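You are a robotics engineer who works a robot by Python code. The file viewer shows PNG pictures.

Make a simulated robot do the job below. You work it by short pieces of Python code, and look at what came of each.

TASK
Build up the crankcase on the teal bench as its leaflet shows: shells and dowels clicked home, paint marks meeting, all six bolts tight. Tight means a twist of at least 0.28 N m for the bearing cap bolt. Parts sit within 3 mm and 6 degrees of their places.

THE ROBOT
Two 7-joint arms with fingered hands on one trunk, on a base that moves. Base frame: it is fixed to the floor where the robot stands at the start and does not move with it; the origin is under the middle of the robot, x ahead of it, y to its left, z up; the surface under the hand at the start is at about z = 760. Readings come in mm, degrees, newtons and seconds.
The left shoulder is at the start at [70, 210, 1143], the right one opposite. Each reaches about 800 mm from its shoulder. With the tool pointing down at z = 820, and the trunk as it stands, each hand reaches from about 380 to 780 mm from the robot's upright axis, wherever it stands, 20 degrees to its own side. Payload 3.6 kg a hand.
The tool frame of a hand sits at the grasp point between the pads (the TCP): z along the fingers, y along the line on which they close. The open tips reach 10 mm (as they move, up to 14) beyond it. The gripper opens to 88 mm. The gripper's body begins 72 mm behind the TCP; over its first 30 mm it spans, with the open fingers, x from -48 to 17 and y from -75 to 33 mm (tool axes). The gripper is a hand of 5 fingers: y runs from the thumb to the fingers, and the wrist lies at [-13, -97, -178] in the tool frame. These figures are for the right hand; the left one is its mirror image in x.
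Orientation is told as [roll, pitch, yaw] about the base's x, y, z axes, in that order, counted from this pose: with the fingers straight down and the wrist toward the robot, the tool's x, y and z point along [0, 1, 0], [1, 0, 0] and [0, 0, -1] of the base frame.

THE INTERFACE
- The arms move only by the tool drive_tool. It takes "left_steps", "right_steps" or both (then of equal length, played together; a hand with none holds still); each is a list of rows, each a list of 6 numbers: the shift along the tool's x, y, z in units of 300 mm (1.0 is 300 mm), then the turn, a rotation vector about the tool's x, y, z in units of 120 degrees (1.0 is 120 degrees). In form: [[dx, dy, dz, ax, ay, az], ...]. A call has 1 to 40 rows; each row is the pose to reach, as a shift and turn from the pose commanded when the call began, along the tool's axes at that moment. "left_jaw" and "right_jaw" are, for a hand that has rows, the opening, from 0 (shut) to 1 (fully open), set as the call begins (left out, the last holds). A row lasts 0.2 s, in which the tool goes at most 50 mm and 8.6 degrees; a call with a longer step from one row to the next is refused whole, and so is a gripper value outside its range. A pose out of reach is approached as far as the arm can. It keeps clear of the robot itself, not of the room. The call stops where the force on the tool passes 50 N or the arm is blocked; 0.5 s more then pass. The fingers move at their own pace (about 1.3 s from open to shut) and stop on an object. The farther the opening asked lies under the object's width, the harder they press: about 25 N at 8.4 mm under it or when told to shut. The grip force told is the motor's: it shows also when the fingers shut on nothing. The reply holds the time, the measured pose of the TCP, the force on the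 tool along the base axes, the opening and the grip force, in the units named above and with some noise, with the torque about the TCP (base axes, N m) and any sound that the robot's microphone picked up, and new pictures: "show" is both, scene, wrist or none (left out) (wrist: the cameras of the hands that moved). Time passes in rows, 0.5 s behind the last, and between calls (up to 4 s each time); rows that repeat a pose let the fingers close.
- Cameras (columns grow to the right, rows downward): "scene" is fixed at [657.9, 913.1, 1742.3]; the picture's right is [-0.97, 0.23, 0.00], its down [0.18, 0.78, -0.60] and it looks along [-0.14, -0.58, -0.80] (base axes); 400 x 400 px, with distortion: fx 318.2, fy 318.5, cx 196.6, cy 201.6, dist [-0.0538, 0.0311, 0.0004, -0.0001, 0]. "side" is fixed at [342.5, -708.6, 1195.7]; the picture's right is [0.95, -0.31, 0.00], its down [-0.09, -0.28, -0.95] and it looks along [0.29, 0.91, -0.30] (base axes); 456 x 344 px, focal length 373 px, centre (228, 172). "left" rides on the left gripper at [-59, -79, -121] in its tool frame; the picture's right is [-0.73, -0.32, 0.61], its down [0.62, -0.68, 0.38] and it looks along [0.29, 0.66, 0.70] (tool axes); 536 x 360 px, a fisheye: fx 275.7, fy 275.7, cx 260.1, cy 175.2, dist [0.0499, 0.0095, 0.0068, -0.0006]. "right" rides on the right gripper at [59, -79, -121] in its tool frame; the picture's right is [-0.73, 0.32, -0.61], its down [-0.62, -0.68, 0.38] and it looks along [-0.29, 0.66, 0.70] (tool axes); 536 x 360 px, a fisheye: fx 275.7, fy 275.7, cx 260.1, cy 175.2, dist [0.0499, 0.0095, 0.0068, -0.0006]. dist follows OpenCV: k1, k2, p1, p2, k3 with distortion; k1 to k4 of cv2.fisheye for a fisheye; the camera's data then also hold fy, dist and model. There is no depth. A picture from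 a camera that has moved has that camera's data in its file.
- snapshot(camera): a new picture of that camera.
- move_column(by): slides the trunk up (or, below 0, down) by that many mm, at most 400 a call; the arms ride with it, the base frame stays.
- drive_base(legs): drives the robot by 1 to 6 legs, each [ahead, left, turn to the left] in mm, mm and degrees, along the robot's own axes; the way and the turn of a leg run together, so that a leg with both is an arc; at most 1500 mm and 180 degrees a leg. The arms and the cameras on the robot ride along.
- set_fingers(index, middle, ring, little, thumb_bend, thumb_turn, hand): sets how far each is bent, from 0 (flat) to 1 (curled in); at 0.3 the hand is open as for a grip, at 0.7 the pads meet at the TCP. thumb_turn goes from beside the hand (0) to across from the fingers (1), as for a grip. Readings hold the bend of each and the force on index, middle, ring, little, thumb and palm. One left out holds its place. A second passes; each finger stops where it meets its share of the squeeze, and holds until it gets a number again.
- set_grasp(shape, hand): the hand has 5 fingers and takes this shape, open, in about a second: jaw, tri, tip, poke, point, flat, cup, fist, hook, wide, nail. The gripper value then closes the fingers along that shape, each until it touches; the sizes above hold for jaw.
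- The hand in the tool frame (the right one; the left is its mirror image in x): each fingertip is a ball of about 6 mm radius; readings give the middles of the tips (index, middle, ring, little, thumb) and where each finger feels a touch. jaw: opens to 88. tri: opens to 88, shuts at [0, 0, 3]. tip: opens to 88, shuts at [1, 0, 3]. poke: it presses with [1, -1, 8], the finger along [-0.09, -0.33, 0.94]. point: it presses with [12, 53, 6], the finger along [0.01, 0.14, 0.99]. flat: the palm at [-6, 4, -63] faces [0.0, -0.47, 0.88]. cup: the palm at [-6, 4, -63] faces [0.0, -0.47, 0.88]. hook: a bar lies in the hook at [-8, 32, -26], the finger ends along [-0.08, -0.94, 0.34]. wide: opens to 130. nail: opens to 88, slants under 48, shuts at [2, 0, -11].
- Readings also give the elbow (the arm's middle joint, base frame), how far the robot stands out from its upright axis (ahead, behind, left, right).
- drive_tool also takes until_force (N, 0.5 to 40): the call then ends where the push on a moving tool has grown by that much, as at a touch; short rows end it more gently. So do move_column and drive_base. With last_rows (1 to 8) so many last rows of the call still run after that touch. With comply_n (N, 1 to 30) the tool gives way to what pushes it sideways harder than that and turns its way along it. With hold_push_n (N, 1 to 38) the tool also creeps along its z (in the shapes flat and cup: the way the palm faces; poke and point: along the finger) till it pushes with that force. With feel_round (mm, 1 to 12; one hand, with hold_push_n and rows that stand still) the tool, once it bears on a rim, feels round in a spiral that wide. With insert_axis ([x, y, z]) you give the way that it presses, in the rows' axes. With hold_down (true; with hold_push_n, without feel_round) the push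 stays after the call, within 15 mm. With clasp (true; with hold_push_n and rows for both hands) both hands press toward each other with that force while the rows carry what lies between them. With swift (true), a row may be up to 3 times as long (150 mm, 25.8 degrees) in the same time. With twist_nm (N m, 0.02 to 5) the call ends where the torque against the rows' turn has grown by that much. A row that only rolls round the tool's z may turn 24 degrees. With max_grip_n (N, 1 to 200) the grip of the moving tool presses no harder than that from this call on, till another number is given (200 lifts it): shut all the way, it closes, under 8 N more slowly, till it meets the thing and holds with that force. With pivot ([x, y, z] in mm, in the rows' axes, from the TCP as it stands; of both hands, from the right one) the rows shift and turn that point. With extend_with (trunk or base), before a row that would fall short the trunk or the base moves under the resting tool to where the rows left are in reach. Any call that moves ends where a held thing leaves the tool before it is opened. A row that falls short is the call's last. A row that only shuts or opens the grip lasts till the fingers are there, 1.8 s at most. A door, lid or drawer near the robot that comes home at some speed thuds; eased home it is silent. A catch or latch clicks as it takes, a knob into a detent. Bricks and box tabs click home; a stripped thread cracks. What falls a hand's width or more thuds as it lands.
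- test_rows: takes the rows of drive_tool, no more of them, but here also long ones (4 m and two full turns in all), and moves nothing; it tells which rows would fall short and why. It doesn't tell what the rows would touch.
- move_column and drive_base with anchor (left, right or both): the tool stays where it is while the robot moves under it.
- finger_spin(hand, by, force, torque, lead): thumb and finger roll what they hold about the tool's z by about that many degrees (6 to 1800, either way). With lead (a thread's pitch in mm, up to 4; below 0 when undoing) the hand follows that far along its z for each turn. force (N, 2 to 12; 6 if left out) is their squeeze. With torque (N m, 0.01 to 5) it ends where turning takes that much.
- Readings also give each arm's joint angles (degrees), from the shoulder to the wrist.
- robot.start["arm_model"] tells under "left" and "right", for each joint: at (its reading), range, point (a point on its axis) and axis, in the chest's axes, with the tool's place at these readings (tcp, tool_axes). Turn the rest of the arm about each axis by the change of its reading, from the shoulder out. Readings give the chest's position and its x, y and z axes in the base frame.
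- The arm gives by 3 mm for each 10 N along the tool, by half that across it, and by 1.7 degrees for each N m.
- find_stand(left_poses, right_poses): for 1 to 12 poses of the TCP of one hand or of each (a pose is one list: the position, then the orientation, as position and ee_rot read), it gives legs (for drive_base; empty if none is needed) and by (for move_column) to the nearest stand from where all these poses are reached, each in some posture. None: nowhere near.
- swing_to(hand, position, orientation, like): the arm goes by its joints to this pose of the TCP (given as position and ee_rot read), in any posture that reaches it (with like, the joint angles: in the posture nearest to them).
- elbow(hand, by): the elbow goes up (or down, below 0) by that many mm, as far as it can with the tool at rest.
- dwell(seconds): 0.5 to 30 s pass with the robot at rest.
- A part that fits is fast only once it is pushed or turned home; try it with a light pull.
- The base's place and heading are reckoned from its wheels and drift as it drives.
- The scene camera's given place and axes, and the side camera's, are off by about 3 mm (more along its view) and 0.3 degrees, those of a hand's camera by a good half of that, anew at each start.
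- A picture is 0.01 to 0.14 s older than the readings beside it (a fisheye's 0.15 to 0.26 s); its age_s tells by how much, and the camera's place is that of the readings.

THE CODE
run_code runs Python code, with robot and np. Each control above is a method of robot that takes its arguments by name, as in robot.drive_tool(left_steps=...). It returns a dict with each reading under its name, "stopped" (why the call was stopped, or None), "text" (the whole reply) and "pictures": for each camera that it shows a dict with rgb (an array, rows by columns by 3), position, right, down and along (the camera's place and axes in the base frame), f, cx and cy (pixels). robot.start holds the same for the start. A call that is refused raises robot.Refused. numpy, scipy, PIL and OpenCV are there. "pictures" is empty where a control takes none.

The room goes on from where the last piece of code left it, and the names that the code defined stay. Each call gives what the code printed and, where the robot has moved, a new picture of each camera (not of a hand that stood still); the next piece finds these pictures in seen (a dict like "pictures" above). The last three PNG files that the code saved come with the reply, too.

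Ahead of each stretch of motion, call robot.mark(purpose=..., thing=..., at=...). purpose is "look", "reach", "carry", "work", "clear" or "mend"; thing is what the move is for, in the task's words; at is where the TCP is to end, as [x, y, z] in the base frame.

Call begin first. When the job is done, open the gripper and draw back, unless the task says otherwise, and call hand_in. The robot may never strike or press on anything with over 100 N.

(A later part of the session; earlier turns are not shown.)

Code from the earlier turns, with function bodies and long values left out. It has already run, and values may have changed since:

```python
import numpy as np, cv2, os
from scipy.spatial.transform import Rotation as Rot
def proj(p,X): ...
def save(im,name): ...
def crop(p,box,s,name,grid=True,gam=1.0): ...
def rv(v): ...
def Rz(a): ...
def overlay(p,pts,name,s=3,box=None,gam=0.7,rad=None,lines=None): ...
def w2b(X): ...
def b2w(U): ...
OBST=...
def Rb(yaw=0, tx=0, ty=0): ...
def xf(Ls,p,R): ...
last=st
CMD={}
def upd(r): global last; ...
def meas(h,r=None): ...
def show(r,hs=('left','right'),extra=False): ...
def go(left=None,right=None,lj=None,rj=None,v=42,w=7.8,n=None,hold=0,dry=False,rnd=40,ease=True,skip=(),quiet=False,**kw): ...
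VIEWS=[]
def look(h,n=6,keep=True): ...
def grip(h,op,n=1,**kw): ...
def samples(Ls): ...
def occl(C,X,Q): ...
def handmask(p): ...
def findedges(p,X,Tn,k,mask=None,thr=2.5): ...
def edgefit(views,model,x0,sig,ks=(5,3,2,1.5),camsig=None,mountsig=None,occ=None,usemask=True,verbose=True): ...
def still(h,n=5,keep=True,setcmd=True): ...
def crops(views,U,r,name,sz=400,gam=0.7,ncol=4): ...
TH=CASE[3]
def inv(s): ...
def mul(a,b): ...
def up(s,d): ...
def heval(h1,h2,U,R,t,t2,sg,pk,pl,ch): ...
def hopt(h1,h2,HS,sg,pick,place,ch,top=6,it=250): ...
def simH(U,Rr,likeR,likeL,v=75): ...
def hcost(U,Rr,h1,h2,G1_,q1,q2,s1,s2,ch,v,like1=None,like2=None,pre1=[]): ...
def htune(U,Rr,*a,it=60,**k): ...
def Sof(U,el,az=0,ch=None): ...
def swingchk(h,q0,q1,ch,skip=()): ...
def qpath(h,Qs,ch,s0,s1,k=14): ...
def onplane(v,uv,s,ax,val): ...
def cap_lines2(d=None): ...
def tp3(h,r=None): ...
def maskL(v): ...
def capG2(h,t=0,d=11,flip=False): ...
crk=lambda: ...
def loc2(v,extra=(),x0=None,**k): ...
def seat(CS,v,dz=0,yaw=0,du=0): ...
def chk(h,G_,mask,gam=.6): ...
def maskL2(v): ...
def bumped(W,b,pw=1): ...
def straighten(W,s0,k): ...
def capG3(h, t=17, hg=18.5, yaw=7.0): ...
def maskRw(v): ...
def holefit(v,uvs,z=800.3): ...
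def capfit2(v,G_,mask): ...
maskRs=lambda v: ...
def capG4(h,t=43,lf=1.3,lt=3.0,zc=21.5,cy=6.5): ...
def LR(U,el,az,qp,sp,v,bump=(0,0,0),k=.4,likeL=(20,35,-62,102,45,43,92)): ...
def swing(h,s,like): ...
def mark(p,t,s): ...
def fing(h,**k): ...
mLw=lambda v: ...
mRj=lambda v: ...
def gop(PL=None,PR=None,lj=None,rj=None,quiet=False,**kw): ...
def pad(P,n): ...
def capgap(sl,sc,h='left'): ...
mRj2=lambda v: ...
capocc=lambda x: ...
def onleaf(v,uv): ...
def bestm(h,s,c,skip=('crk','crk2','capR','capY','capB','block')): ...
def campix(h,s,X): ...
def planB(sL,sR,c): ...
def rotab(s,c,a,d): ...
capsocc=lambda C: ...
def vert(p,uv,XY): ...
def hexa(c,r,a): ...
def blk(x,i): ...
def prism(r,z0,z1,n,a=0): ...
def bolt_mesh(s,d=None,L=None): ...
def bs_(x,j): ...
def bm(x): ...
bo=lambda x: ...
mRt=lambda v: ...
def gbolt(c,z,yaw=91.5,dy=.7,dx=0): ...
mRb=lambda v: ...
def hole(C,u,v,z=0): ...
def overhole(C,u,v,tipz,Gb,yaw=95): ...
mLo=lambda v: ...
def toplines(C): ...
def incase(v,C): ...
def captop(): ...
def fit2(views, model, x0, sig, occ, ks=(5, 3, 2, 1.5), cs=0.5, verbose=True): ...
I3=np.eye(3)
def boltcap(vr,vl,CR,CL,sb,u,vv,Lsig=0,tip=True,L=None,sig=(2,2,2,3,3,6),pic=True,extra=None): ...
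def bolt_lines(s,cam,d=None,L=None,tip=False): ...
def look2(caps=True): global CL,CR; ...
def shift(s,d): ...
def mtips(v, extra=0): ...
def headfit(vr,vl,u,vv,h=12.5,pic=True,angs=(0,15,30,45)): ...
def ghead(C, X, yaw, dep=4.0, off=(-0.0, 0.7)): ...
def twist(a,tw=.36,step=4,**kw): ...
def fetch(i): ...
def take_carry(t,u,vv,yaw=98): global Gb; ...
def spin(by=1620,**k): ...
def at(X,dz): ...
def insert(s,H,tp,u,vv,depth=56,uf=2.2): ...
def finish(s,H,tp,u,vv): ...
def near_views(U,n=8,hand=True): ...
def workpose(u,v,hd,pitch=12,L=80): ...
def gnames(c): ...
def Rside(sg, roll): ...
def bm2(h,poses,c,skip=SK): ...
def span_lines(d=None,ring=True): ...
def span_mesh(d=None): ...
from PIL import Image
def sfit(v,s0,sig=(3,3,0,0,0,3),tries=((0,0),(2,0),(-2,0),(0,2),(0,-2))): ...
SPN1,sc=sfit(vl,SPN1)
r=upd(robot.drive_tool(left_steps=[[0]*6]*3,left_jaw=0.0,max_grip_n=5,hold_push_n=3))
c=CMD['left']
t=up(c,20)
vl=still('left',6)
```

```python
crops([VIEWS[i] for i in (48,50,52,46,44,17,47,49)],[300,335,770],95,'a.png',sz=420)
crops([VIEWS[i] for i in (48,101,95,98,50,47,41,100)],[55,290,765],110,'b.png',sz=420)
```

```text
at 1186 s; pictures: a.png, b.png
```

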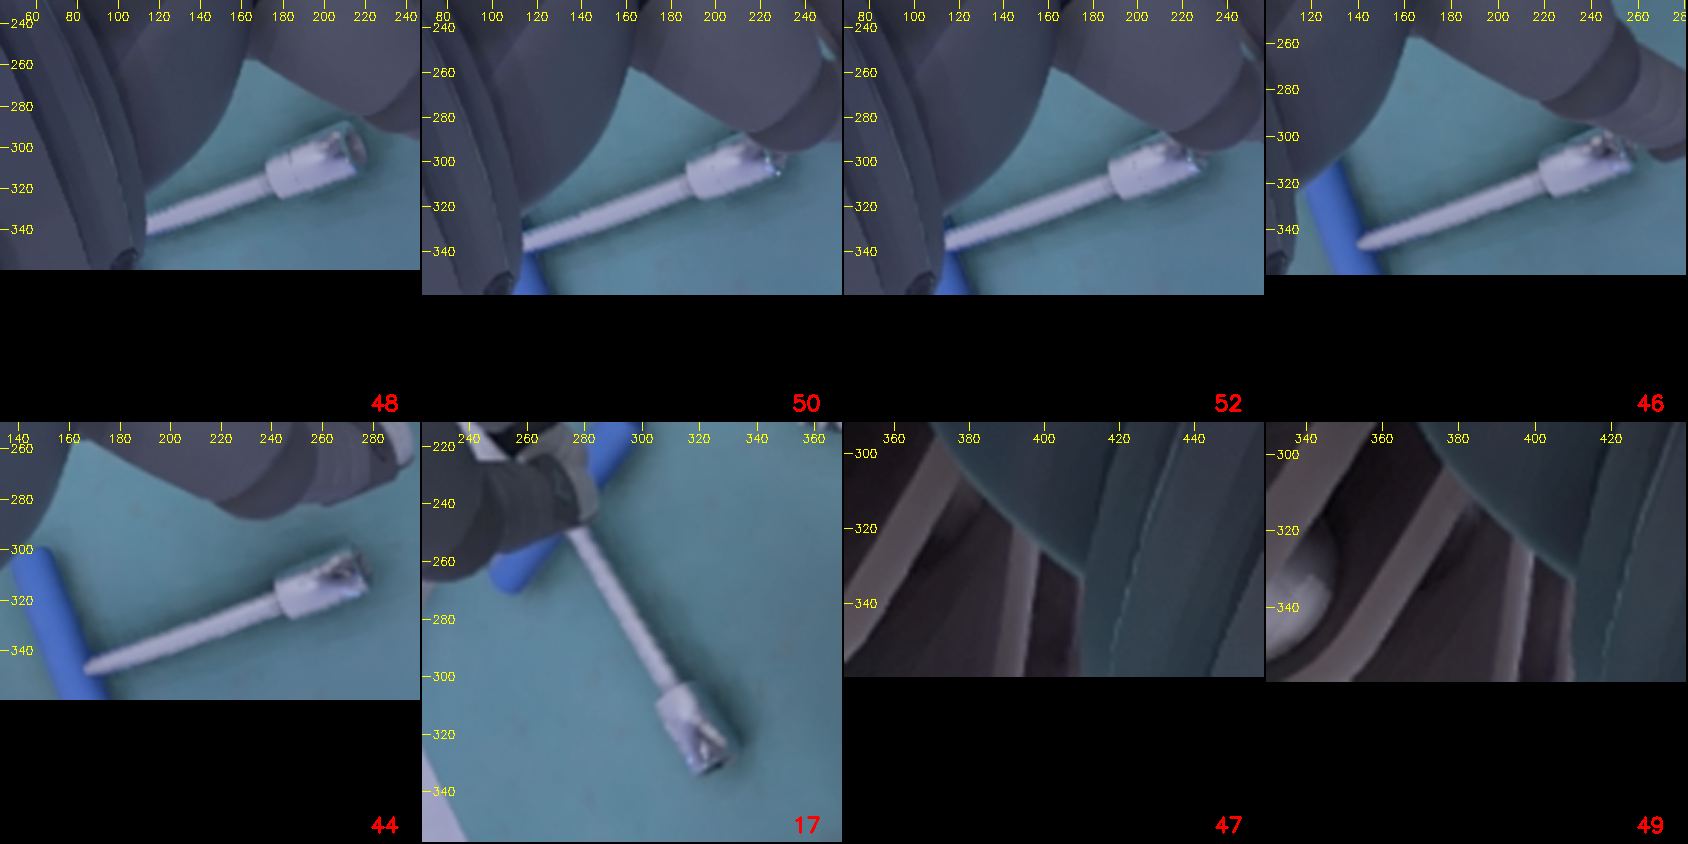

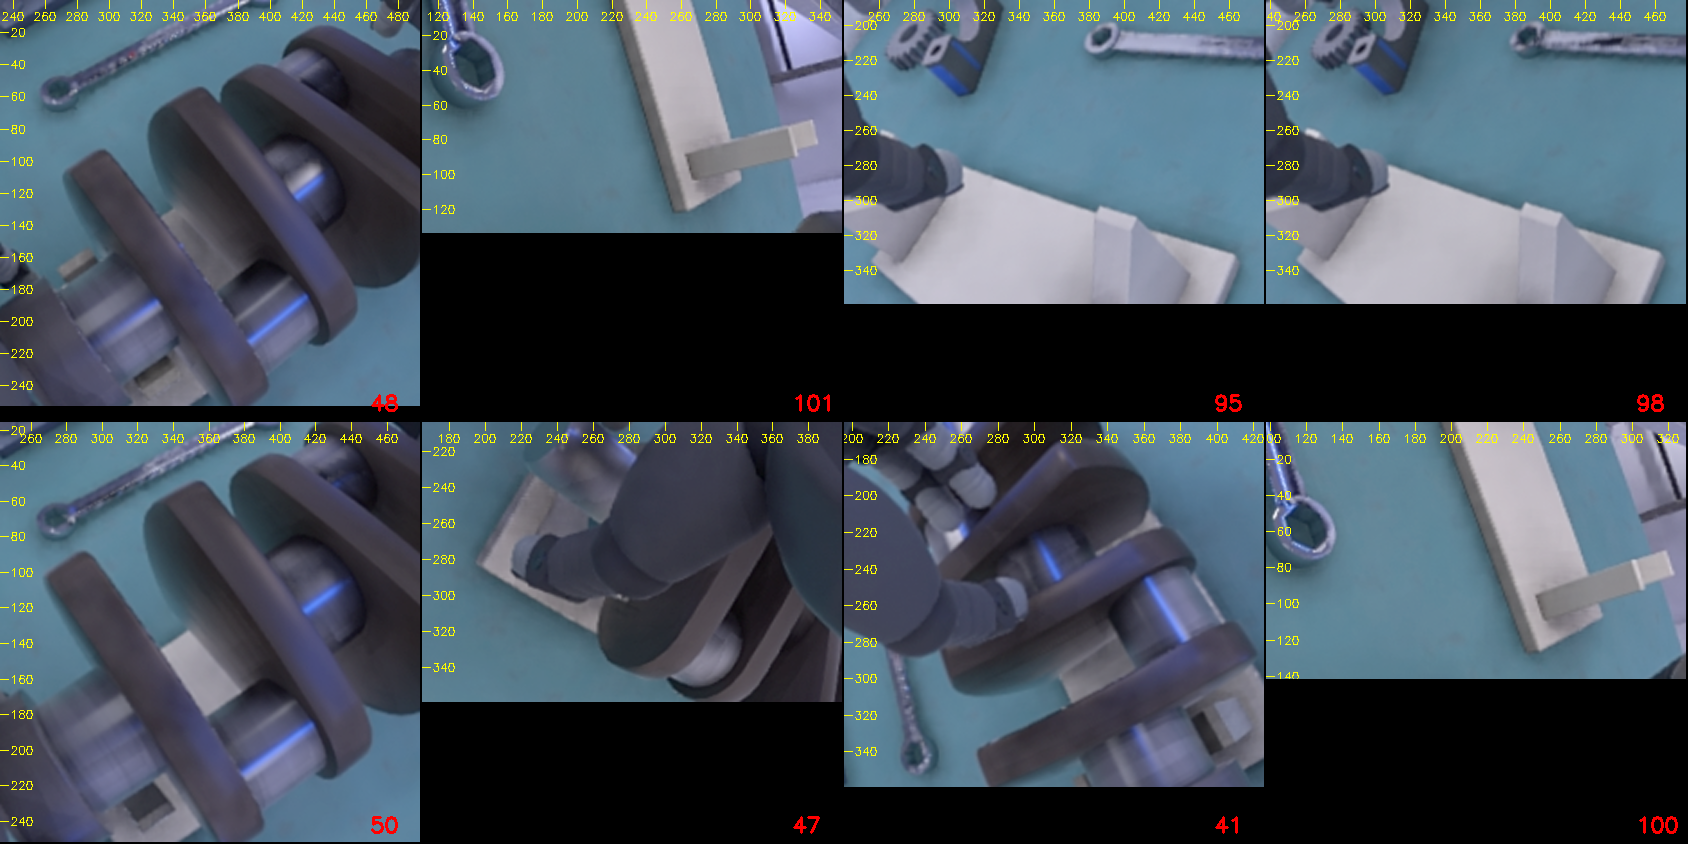

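```python
vl['mask']=handmask(vl)
tl=vl['fused']
def sfit6(v,s0,piv=78,sig=(2,2,2,15,8,5),starts=((0,0,0),),ks=(7,5,3,2),verbose=True):
    best=None;P=(np.array([piv,0,-3.]),I3)
    for a in starts:
        s=mul(s0,P);s=(s[0],s[1]@rv([0,0,a[2]])@rv([0,a[1],0])@rv([a[0],0,0]))
        f=lambda x:mul(mul(s,(x[:3],rv([0,0,x[5]])@rv([0,x[4],0])@rv([x[3],0,0]))),inv(P))
        oc=lambda x:span_mesh()@f(x)[1].T+f(x)[0]
        x,vs,_=edgefit([v],lambda x:xf(span_lines(),*f(x)),np.zeros(6),list(sig),ks=ks,verbose=False,occ=oc)
        s1=f(x);X,Tn=samples(xf(span_lines(),*s1));e,n,w=findedges(v,X,Tn,1.5,v['mask']);w=w*~occl(v['position'],X,oc(x));sc=(w*np.exp(-(((proj(v,X)-e)*n).sum(1)/.6)**2)).sum()
        if best is None or sc>best[0]: best=(sc,s1)
    s1=best[1]
    if verbose: print('score',round(best[0],1),'head',w2b(s1[0]).round(1),'yaw/pitch/roll',(Rot.from_matrix(Rz(-TH)@s1[1]).as_euler('ZYX',degrees=True)).round(1))
    return s1
s0=(SPN1[0]+[0,0,15],SPN1[1])
sp=sfit6(vl,s0,starts=[(r_,p_,y_) for r_ in (10,25,-20) for p_ in (-10,-5) for y_ in (-4,0)])
print('tool in spanner',mul(inv(sp),tl)[0].round(1))
overlay(vl,None,'a.png',4,(150,70,440,330),lines=xf(span_lines(),*sp))
ims=[]
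for i in (101,100,95):
    p=VIEWS[i];L=[]
    for z in (760.7,768.7): L.append(np.array([b2w([u,v,z]) for u,v in [(a,280) for a in np.linspace(-40,152,12)]+[(152,362),(-40,362),(-40,280)]]))
    ims.append(overlay(p,None,None,2,None,lines=L))
save(np.vstack(ims[::2]),'b.png')
```

```text
score 69.0 head [-82.1 195.4 769.1] yaw/pitch/roll [ -1.6  -8.1 -27. ]
tool in spanner [78.2  2.1 -6.5]
at 1186 s; pictures: a.png, b.png
```

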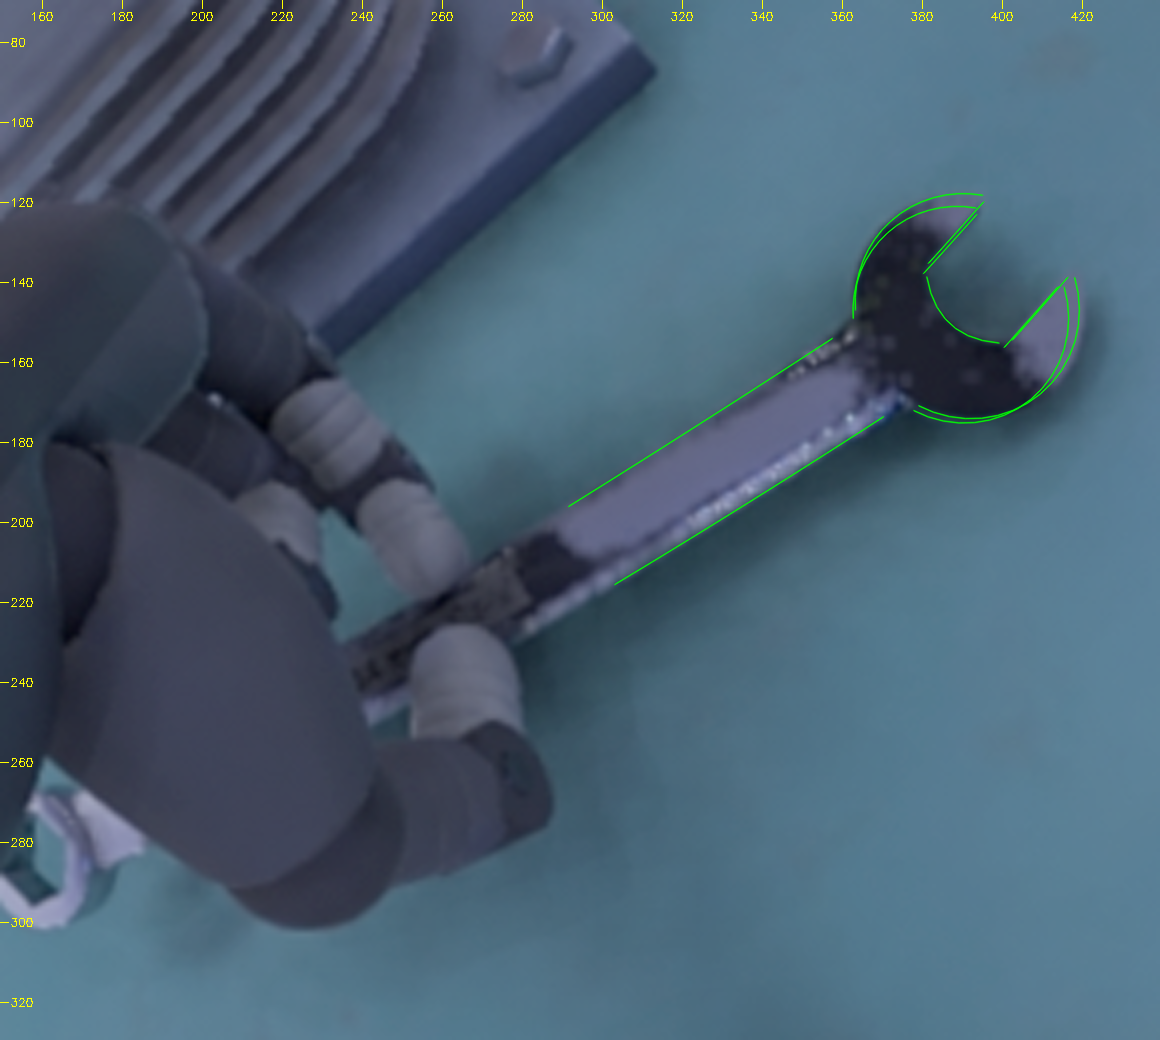

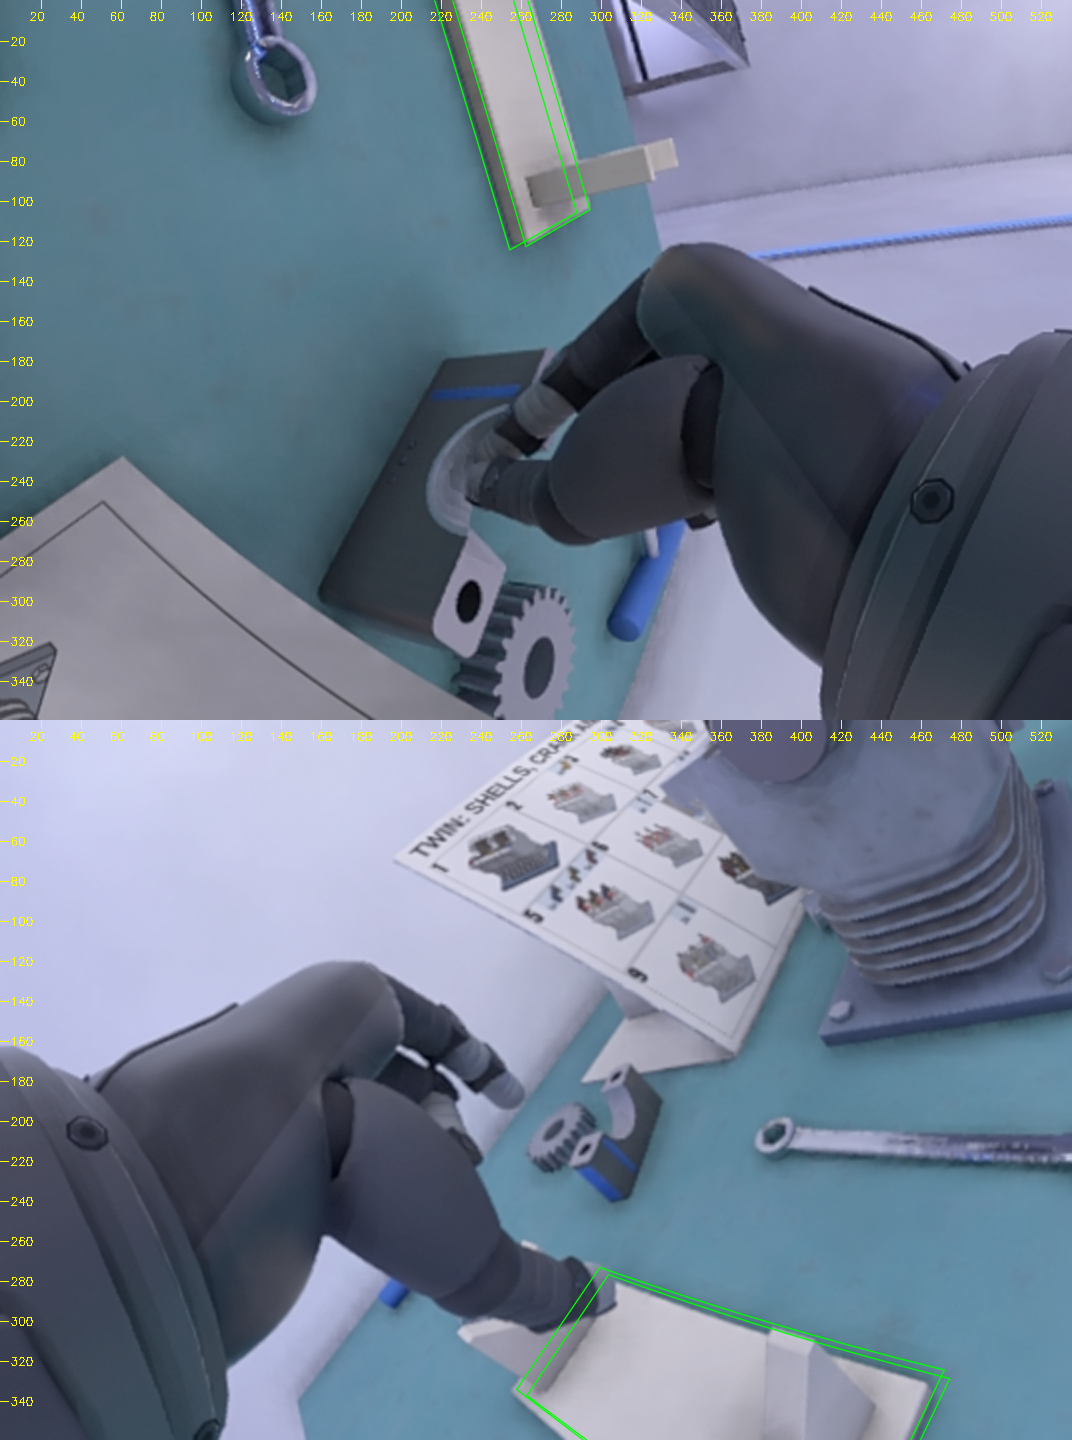

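```python
OBST['cradle']=np.array([[-36,283,760],[152,362,769]]) if isinstance(OBST['cradle'],np.ndarray) else [[-36,283,760],[152,362,769]]
c=CMD['left']
tA=(b2w([52,255,773.]),Rb(-32));tB=(b2w([52,255,761.5]),Rb(-32))
go(left=[tA,tB],v=14,w=7,dry=True,rnd=8)
go(left=[tA,tB],v=14,w=7,dry=True,rnd=8,skip=('bench','cradle'))
```

```text
left 11 {'worst': (16, 'post2', 10), 'jm': 39, 'err': np.float64(0.2), 'q': array([ 13.,  27., -57.,  67.,  48., -20., -23.])}
every row is in reach
left fingertips at the last pose, as now bent (base frame): [[463.0, 549.0, 773.0], [458.0, 561.0, 810.0], [460.0, 576.0, 816.0], [463.0, 585.0, 820.0], [446.0, 557.0, 773.0]]
left 11 {'worst': (16, 'post2', 10), 'jm': 39, 'err': np.float64(0.2), 'q': array([ 13.,  27., -57.,  67.,  48., -20., -23.])}
every row is in reach
left fingertips at the last pose, as now bent (base frame): [[463.0, 549.0, 773.0], [458.0, 561.0, 810.0], [460.0, 576.0, 816.0], [463.0, 585.0, 820.0], [446.0, 557.0, 773.0]]
at 1186 s; pictures: scene, side
```

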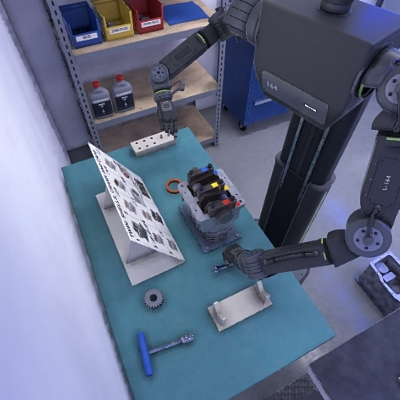

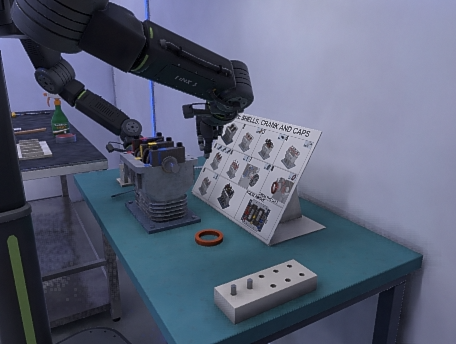

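```python
tA=(b2w([50,255,773.]),Rb(-32));tB=(b2w([50,255,766.]),Rb(-32))
mark('carry','spanner',tB)
go(left=[tA,tB],v=13,w=6.5,rnd=8)
vl=still('left',6);vl['mask']=handmask(vl)
Image.fromarray(np.clip(vl['rgb'],0,255).astype(np.uint8)).resize((1072,720),Image.LANCZOS).save('b.png')
sp=sfit6(vl,mul(vl['fused'],mul(inv(tl),sp)),starts=[(r_,p_,y_) for r_ in (0,12) for p_ in (0,4) for y_ in (-4,0,4)])
overlay(vl,None,'a.png',4,(120,70,440,350),lines=xf(span_lines(),*sp));print(last['left_fingertips'],last.get('left_touch'))
```

```text
t 1188.9 stopped: None
left pos [454.7 553.1 765.5] bench [ 48.9 253.8 765.5] rot [-0.3, 0.0, -19.8] F [0.6, 0.9, 0.7] T [0.0, -0.02, -0.01] w 5.7 gf 4.6 ff [5.1, 0.0, 0.0, 0.1, 4.7, 0.1] 
   q [11.2, 26.9, -53.8, 69.8, 46.7, -22.3, -23.8] clear 19.0 post2
   left_touch : [[-2.2, 3.5, -9.1], None, None, None, [0.2, -8.3, -5.3]]
   left joints allow a turn about the tool's z of : [10.0, -50.0]
score 70.4 head [  2.3 192.1 769.5] yaw/pitch/roll [ 53.3  -2.4 -29.6]
[[-2.9, 6.8, -9.5], [7.8, -1.9, -47.4], [20.6, -5.2, -54.6], [32.0, -4.7, -58.1], [-1.4, -12.1, -10.9]] [[-2.3, 3.7, -9.2], None, None, None, [-0.2, -7.9, -6.1]]
at 1189 s; pictures: scene, left, side, b.png, a.png
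```

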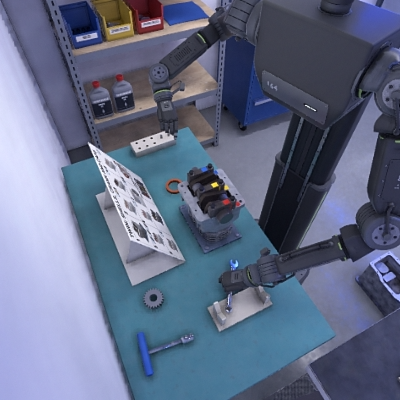

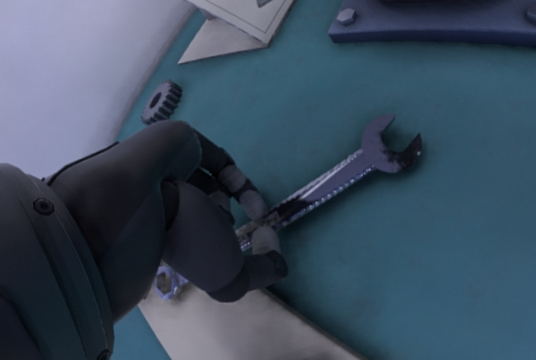

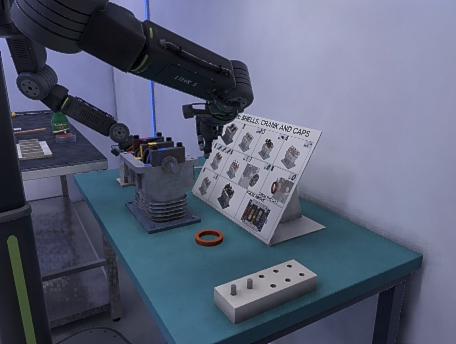

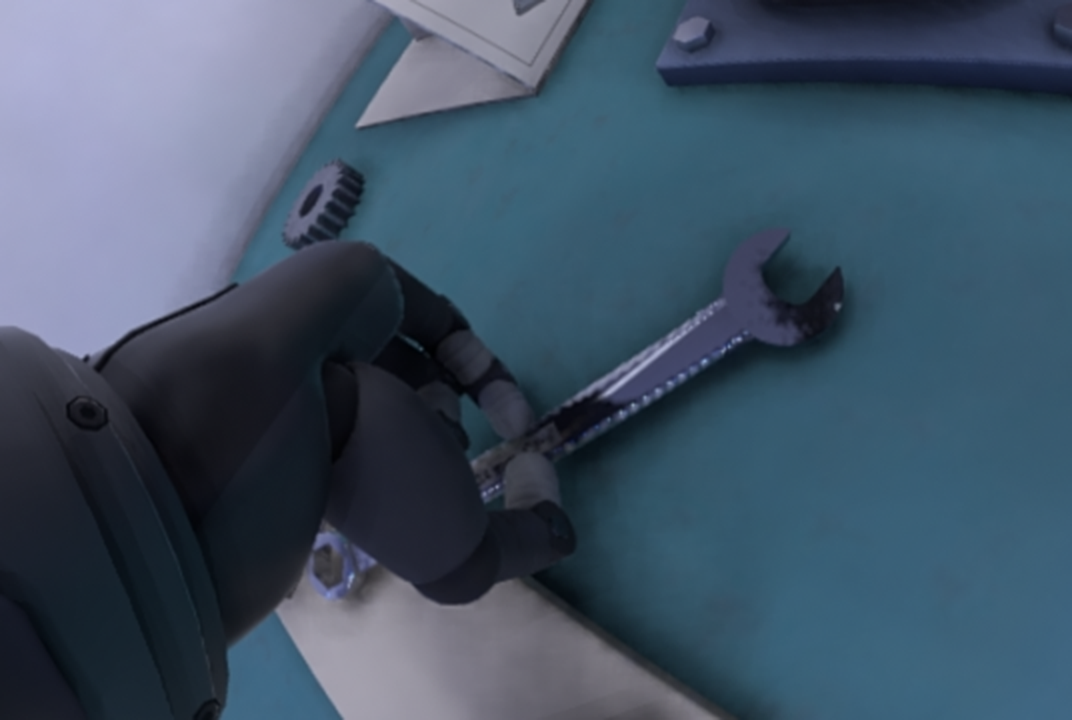

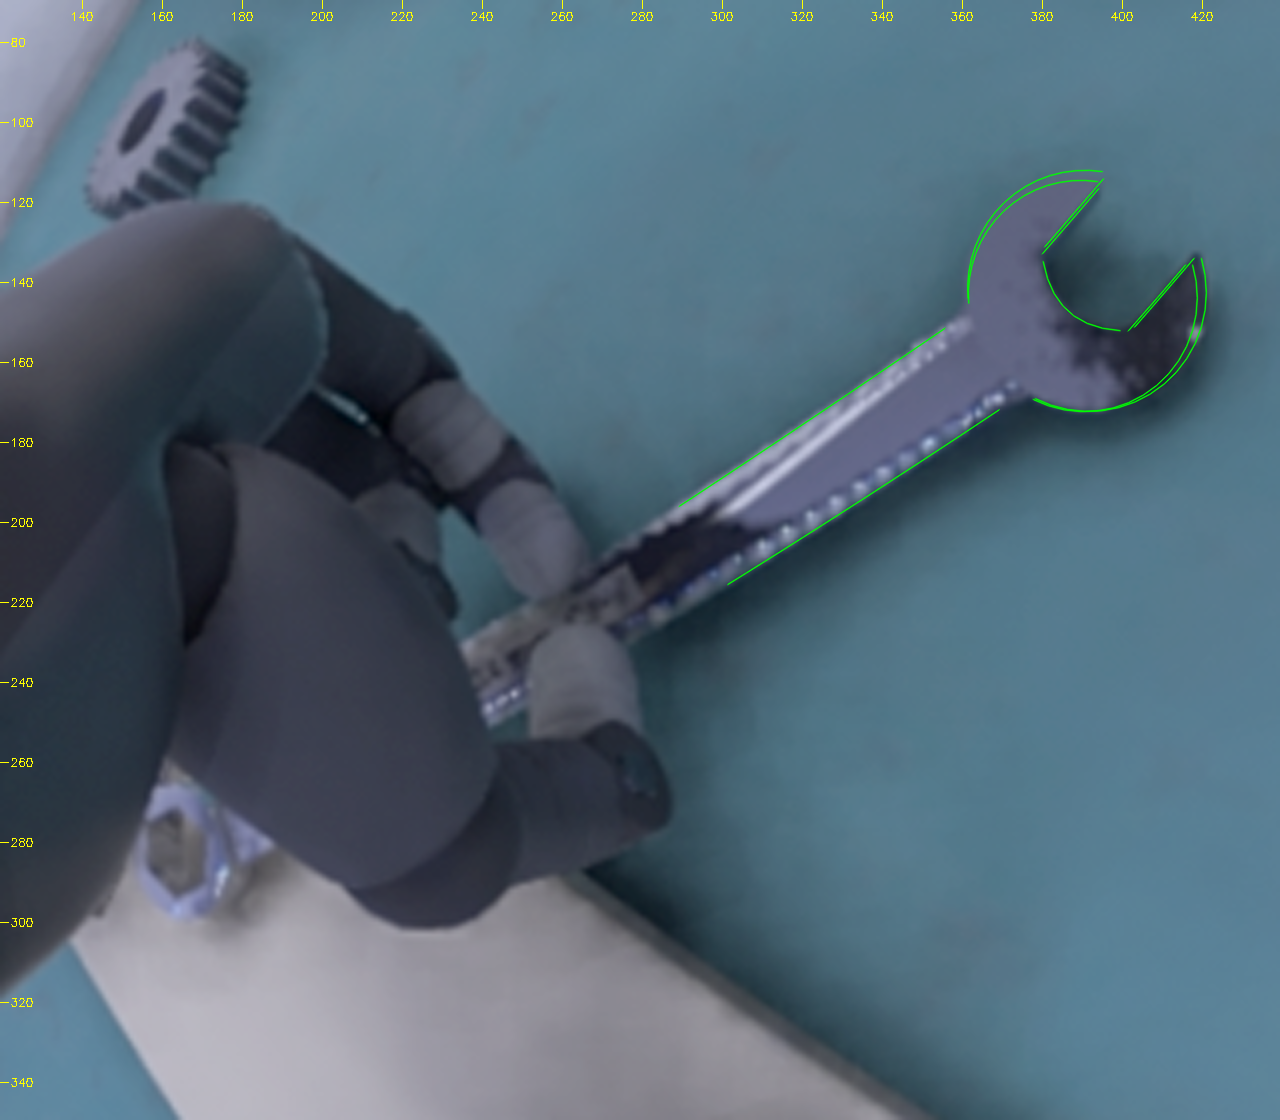

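```python
c=CMD['left'];mark('carry','spanner',up(c,-2))
gop(PL=[up(c,-2)],quiet=True)
grip('left',.24)
t=(b2w([52,255,792.]),Rb(-36));mark('reach','spanner',t)
go(left=[up(c,8),t],v=14,rnd=5,quiet=True)
r=upd(robot.set_grasp(shape='jaw',hand='left'));show(r,['left'],True)
vl=still('left',8);vl['mask']=handmask(vl)
s0=(b2w([2,191,766.6]),Rz(TH+53)@rv([0,-3.5,0]))
sp=sfit6(vl,s0,piv=0,sig=(2,2,.4,1,1,3),starts=[(0,0,y_) for y_ in (-3,0,3)])
overlay(vl,None,'a.png',4,(120,70,440,350),lines=xf(span_lines(),*sp));
```

```text
t 1191.7 stopped: None
left pos [454.9 553.8 764.2] bench [ 49.2 254.5 764.2] rot [-0.3, 0.0, -19.8] F [0.1, 0.6, -0.1] T [0.03, -0.03, -0.02] w 21.6 gf 0.1 ff [0.0, 0.0, 0.0, 0.1, 0.0, 0.0] 
   q [11.4, 26.7, -54.1, 69.1, 47.2, -21.8, -24.3] clear 18.0 post2
   tips [[-2.1, 17.8, -10.3], [7.2, -3.6, -40.1], [20.7, -6.2, -47.4], [29.6, -7.8, -52.3], [-2.1, -17.4, -12.2]] bend [0.71, 0.93, 0.96, 0.97, 0.5, 1.0]
   left_mean force : [0.13, -0.06, 0.65]
   right_mean force : [0.0, 0.12, -0.07]
   left joints allow a turn about the tool's z of : [10.0, -50.0]
t 1194.0 stopped: None
left pos [457.7 554.  791.7] bench [ 52.  254.1 791.7] rot [0.2, 0.0, -23.5] F [0.3, -0.3, -0.3] T [-0.01, 0.0, 0.01] w 80.5 gf 0.2 ff [0.1, 0.0, 0.0, 0.1, 0.1, 0.1] 
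   q [11.8, 30.4, -54.3, 76.7, 46.9, -26.5, -24.1] clear 29.0 post2
   tips [[-5.8, 48.0, 3.4], [9.1, 47.1, 3.6], [23.6, 43.5, 1.9], [37.2, 39.8, -12.0], [0.4, -49.0, 1.3]] bend [0.32, 0.33, 0.36, 0.42, 0.36, 0.98]
score 71.1 head [  3.8 191.1 766.7] yaw/pitch/roll [54.4 -4.   0.3]
at 1195 s; pictures: scene, left, side, a.png
```

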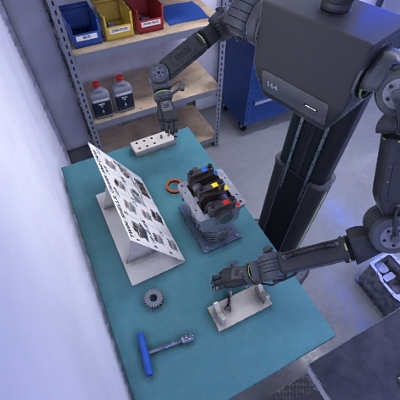

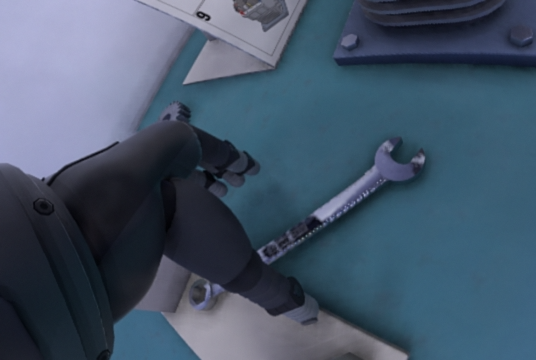

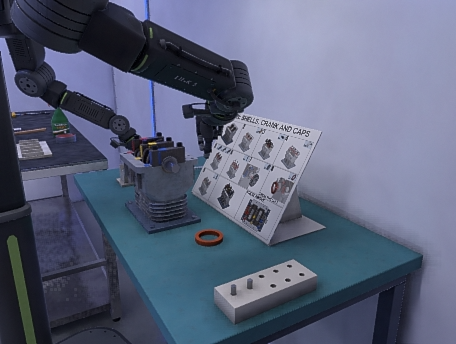

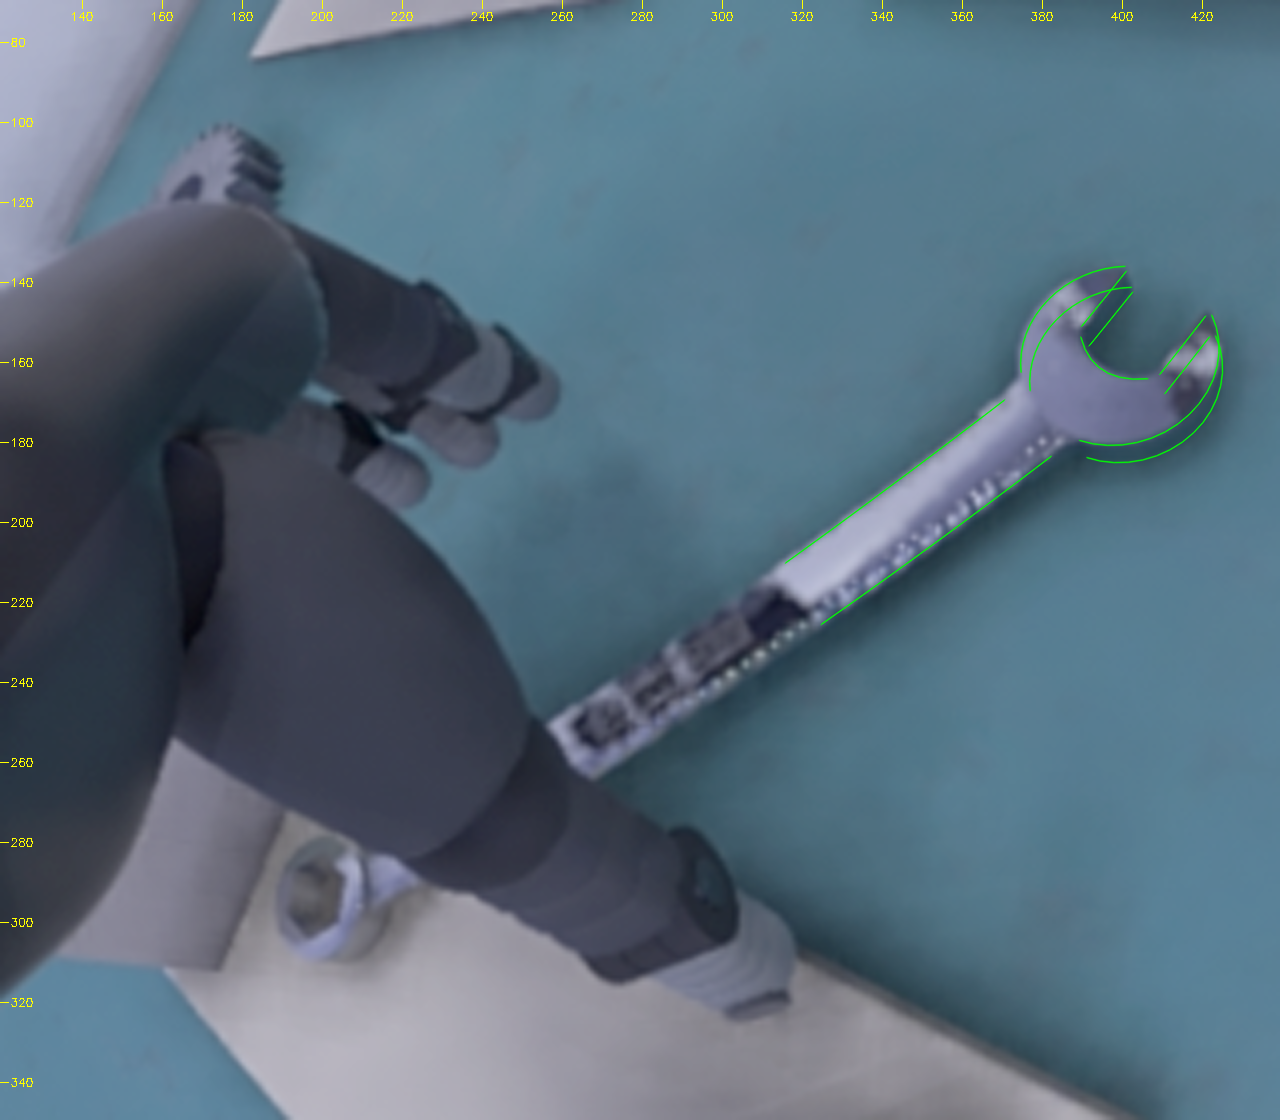

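```python
SPN2=sp
d=sp[1][:,0].copy();d[2]=0;d/=np.linalg.norm(d);yw=np.degrees(np.arctan2(d[1],d[0]))-TH
R=Rb(yw-90);p=sp[0]+80*d-1.2*R[:,1];g3=(np.r_[p[:2],771.6],R);print(w2b(g3[0]),yw)
mark('reach','spanner',g3)
gop(PL=[up(g3,z) for z in (19,18,17,15,12,8,4,1,0)],lj=.27,max_grip_n=12)
vl=still('left',4);print(w2b(CMD['left'][0]),last['left_fingertips'],last.get('left_touch'))
```

```text
[ 49.33309048 256.82682274 771.6       ] 54.42967021432533
t 1196.9 stopped: None
left pos [453.9 556.8 773.1] bench [ 48.9 257.6 773.1] rot [0.2, 0.0, -23.5] F [-0.4, -0.2, 0.0] T [0.01, 0.02, 0.0] w 24.2 gf 0.0 ff [0.0, 0.0, 0.0, 0.0, 0.0, 0.0] 
   q [13.2, 29.0, -56.8, 71.0, 51.8, -22.6, -28.5] clear 19.0 post2
   left joints allow a turn about the tool's z of : [80.0, -50.0]
[ 49.62403719 257.47359527 772.28110543] [[-4.8, 18.4, 2.9], [9.0, 18.2, 3.2], [23.3, 17.8, -0.1], [36.0, 20.3, -10.0], [0.2, -19.5, 2.9]] None
at 1197 s; pictures: scene, left, side
```

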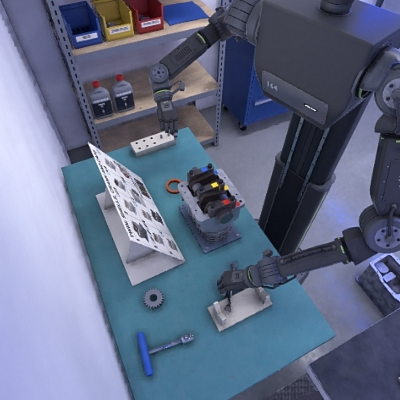

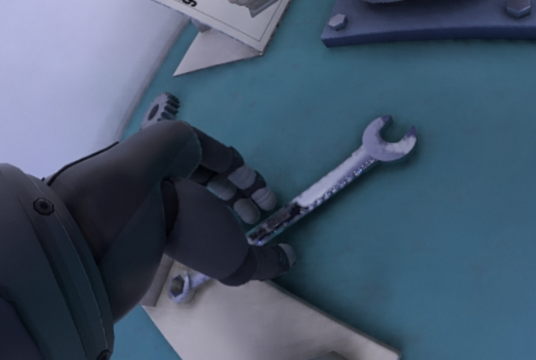

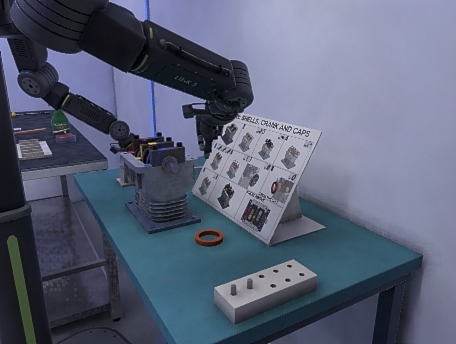

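```python
c=CMD['left'];t=(np.r_[g3[0][:2],771.3],g3[1])
gop(PL=[t,t],lj=0,max_grip_n=12)
r=upd(robot.dwell(seconds=.5));show(r,['left'],True)
vl=look('left',6,False);crop(vl,(140,90,440,330),4,'a.png',gam=.7);
```

```text
t 1198.4 stopped: None
left pos [453.6 554.7 771.2] bench [ 48.1 255.6 771.2] rot [-0.4, 0.0, -22.9] F [0.6, 0.3, 0.5] T [-0.04, 0.01, 0.0] w 7.8 gf 12.2 ff [1.6, 1.0, 0.9, 0.0, 3.5, 0.0] 
   q [13.2, 28.8, -56.8, 70.6, 52.2, -22.4, -28.5] clear 19.0 post2
   left_touch : [[-5.1, 5.2, 3.1], [8.6, 4.9, 2.7], [22.1, 4.8, 0.6], None, [0.5, -6.4, 2.8]]
   left joints allow a turn about the tool's z of : [80.0, -50.0]
t 1198.9 stopped: None
left pos [453.6 554.8 771. ] bench [ 48.2 255.7 771. ] rot [-0.4, -0.1, -22.9] F [0.5, 0.4, 0.1] T [0.03, 0.02, 0.0] w 7.5 gf 12.1 ff [7.0, 3.1, 1.4, 0.1, 11.4, 0.0] 
   q [13.2, 28.8, -56.9, 70.6, 52.3, -22.4, -28.5] clear 19.0 post2
   tips [[-3.9, 9.9, 2.9], [9.1, 9.3, 3.6], [23.2, 9.3, -0.5], [36.5, 6.2, -10.1], [-1.3, -9.7, 2.2]] bend [0.66, 0.67, 0.68, 0.71, 0.67, 1.0]
   left_mean force : [-0.01, 0.04, 0.04]
   left_touch : [[-4.9, 6.7, 3.2], [9.5, 6.2, 2.6], [21.7, 4.5, 0.4], None, [1.0, -5.6, 1.7]]
   right_mean force : [0.04, 0.63, -0.16]
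at 1199 s; pictures: scene, left, side, a.png
```

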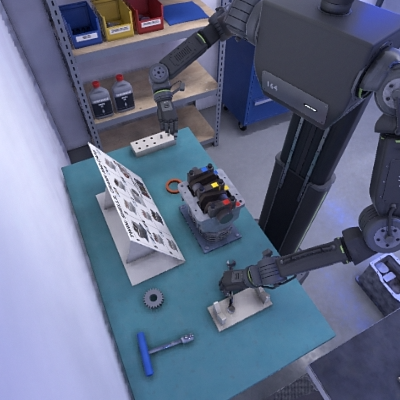

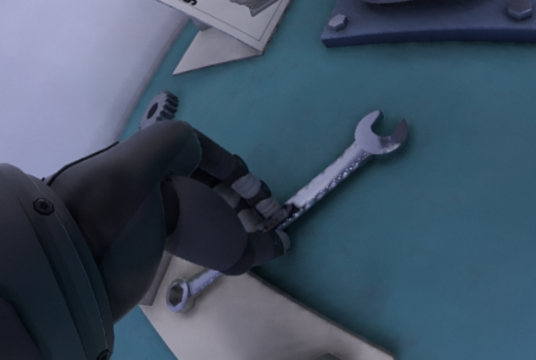

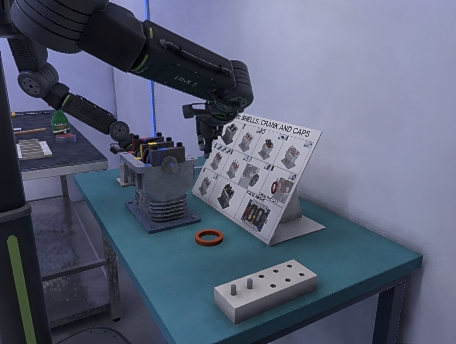

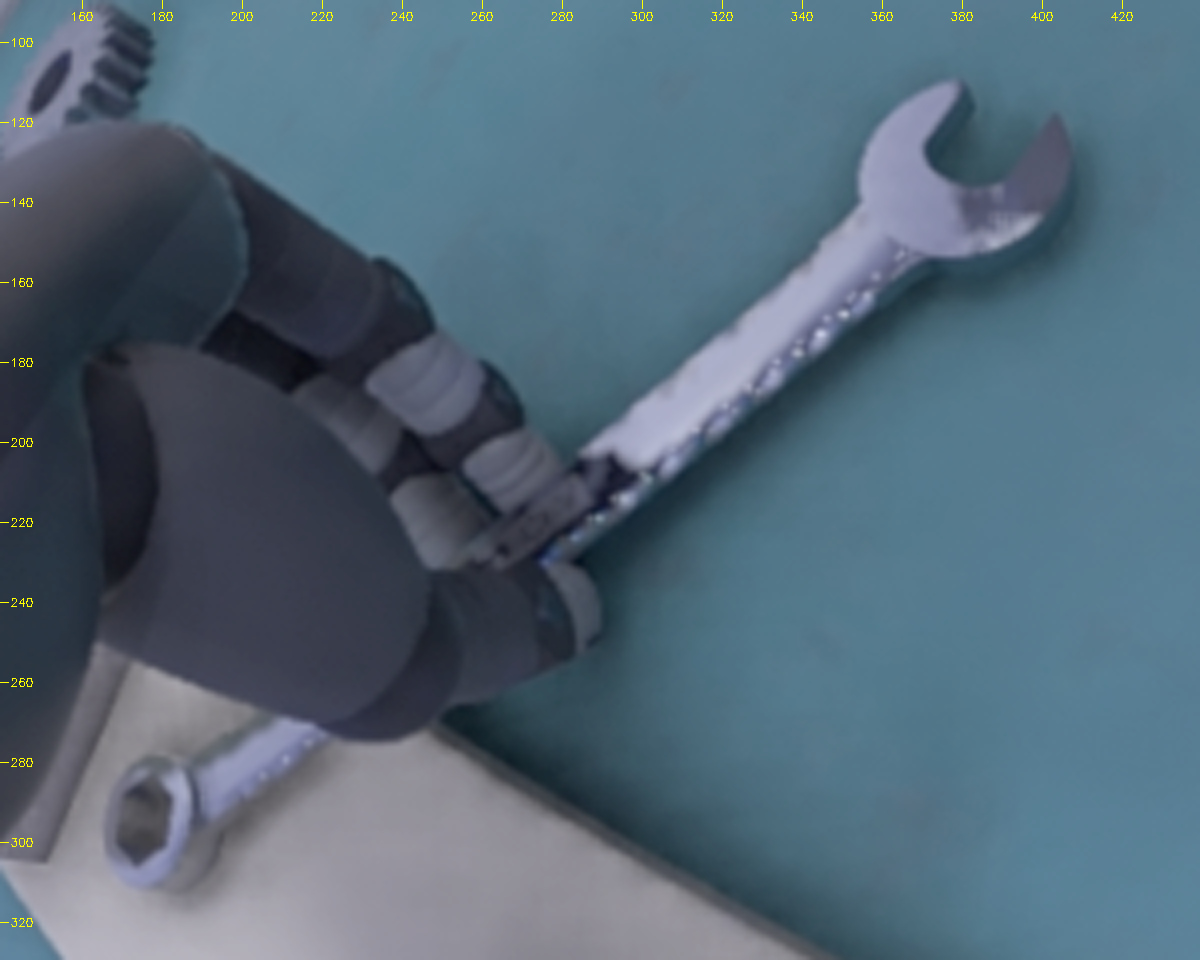

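```python
c=CMD['left'];t=up(c,25);mark('carry','spanner',t)
gop(PL=[up(c,4),up(c,12),t])
vl=still('left',8);vl['mask']=handmask(vl);print(last['left_fingertips'],last.get('left_touch'),last['left_finger forces'])
sp=sfit6(vl,up(SPN2,25),piv=80,sig=(2,1.5,1,4,2,4),starts=[(0,0,y_) for y_ in (-3,0,3,6)])
SH=mul(inv(vl['fused']),sp);print('spanner in tool',SH[0].round(1),Rot.from_matrix(SH[1]@np.diag([1,-1,-1])).as_rotvec(degrees=True).round(1))
overlay(vl,None,'a.png',4,(120,70,440,350),lines=xf(span_lines(),*sp));
```

```text
t 1200.1 stopped: None
left pos [452.8 555.3 795.5] bench [ 47.5 256.4 795.5] rot [-0.4, 0.0, -22.9] F [-0.1, 0.1, -0.9] T [-0.01, 0.03, -0.01] w 7.2 gf 11.7 ff [7.2, 2.9, 1.5, 0.0, 11.5, 0.1] 
   q [11.3, 31.2, -53.8, 78.2, 46.8, -26.9, -23.1] clear 30.0 post1
   left_touch : [[-5.9, 7.0, 3.0], [8.1, 5.0, 3.7], [22.7, 3.2, -0.5], None, [-0.4, -6.8, 2.5]]
   left joints allow a turn about the tool's z of : [150.0, -60.0]
[[-5.4, 9.9, 3.7], [9.1, 9.3, 3.6], [23.1, 8.4, 0.6], [36.5, 6.2, -10.1], [-1.3, -9.7, 2.2]] [[-6.2, 7.2, 2.9], [8.5, 5.4, 2.6], [23.8, 3.9, 0.4], None, [-1.3, -6.1, 3.0]] [7.2, 2.9, 1.4, 0.0, 11.7, 0.0]
score 76.8 head [  9.9 186.6 790.9] yaw/pitch/roll [60.5 -4.4  2.4]
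spanner in tool [-79.8   9.1   5. ] [ 2.6  4.5 -6. ]
at 1201 s; pictures: scene, left, side, a.png
```

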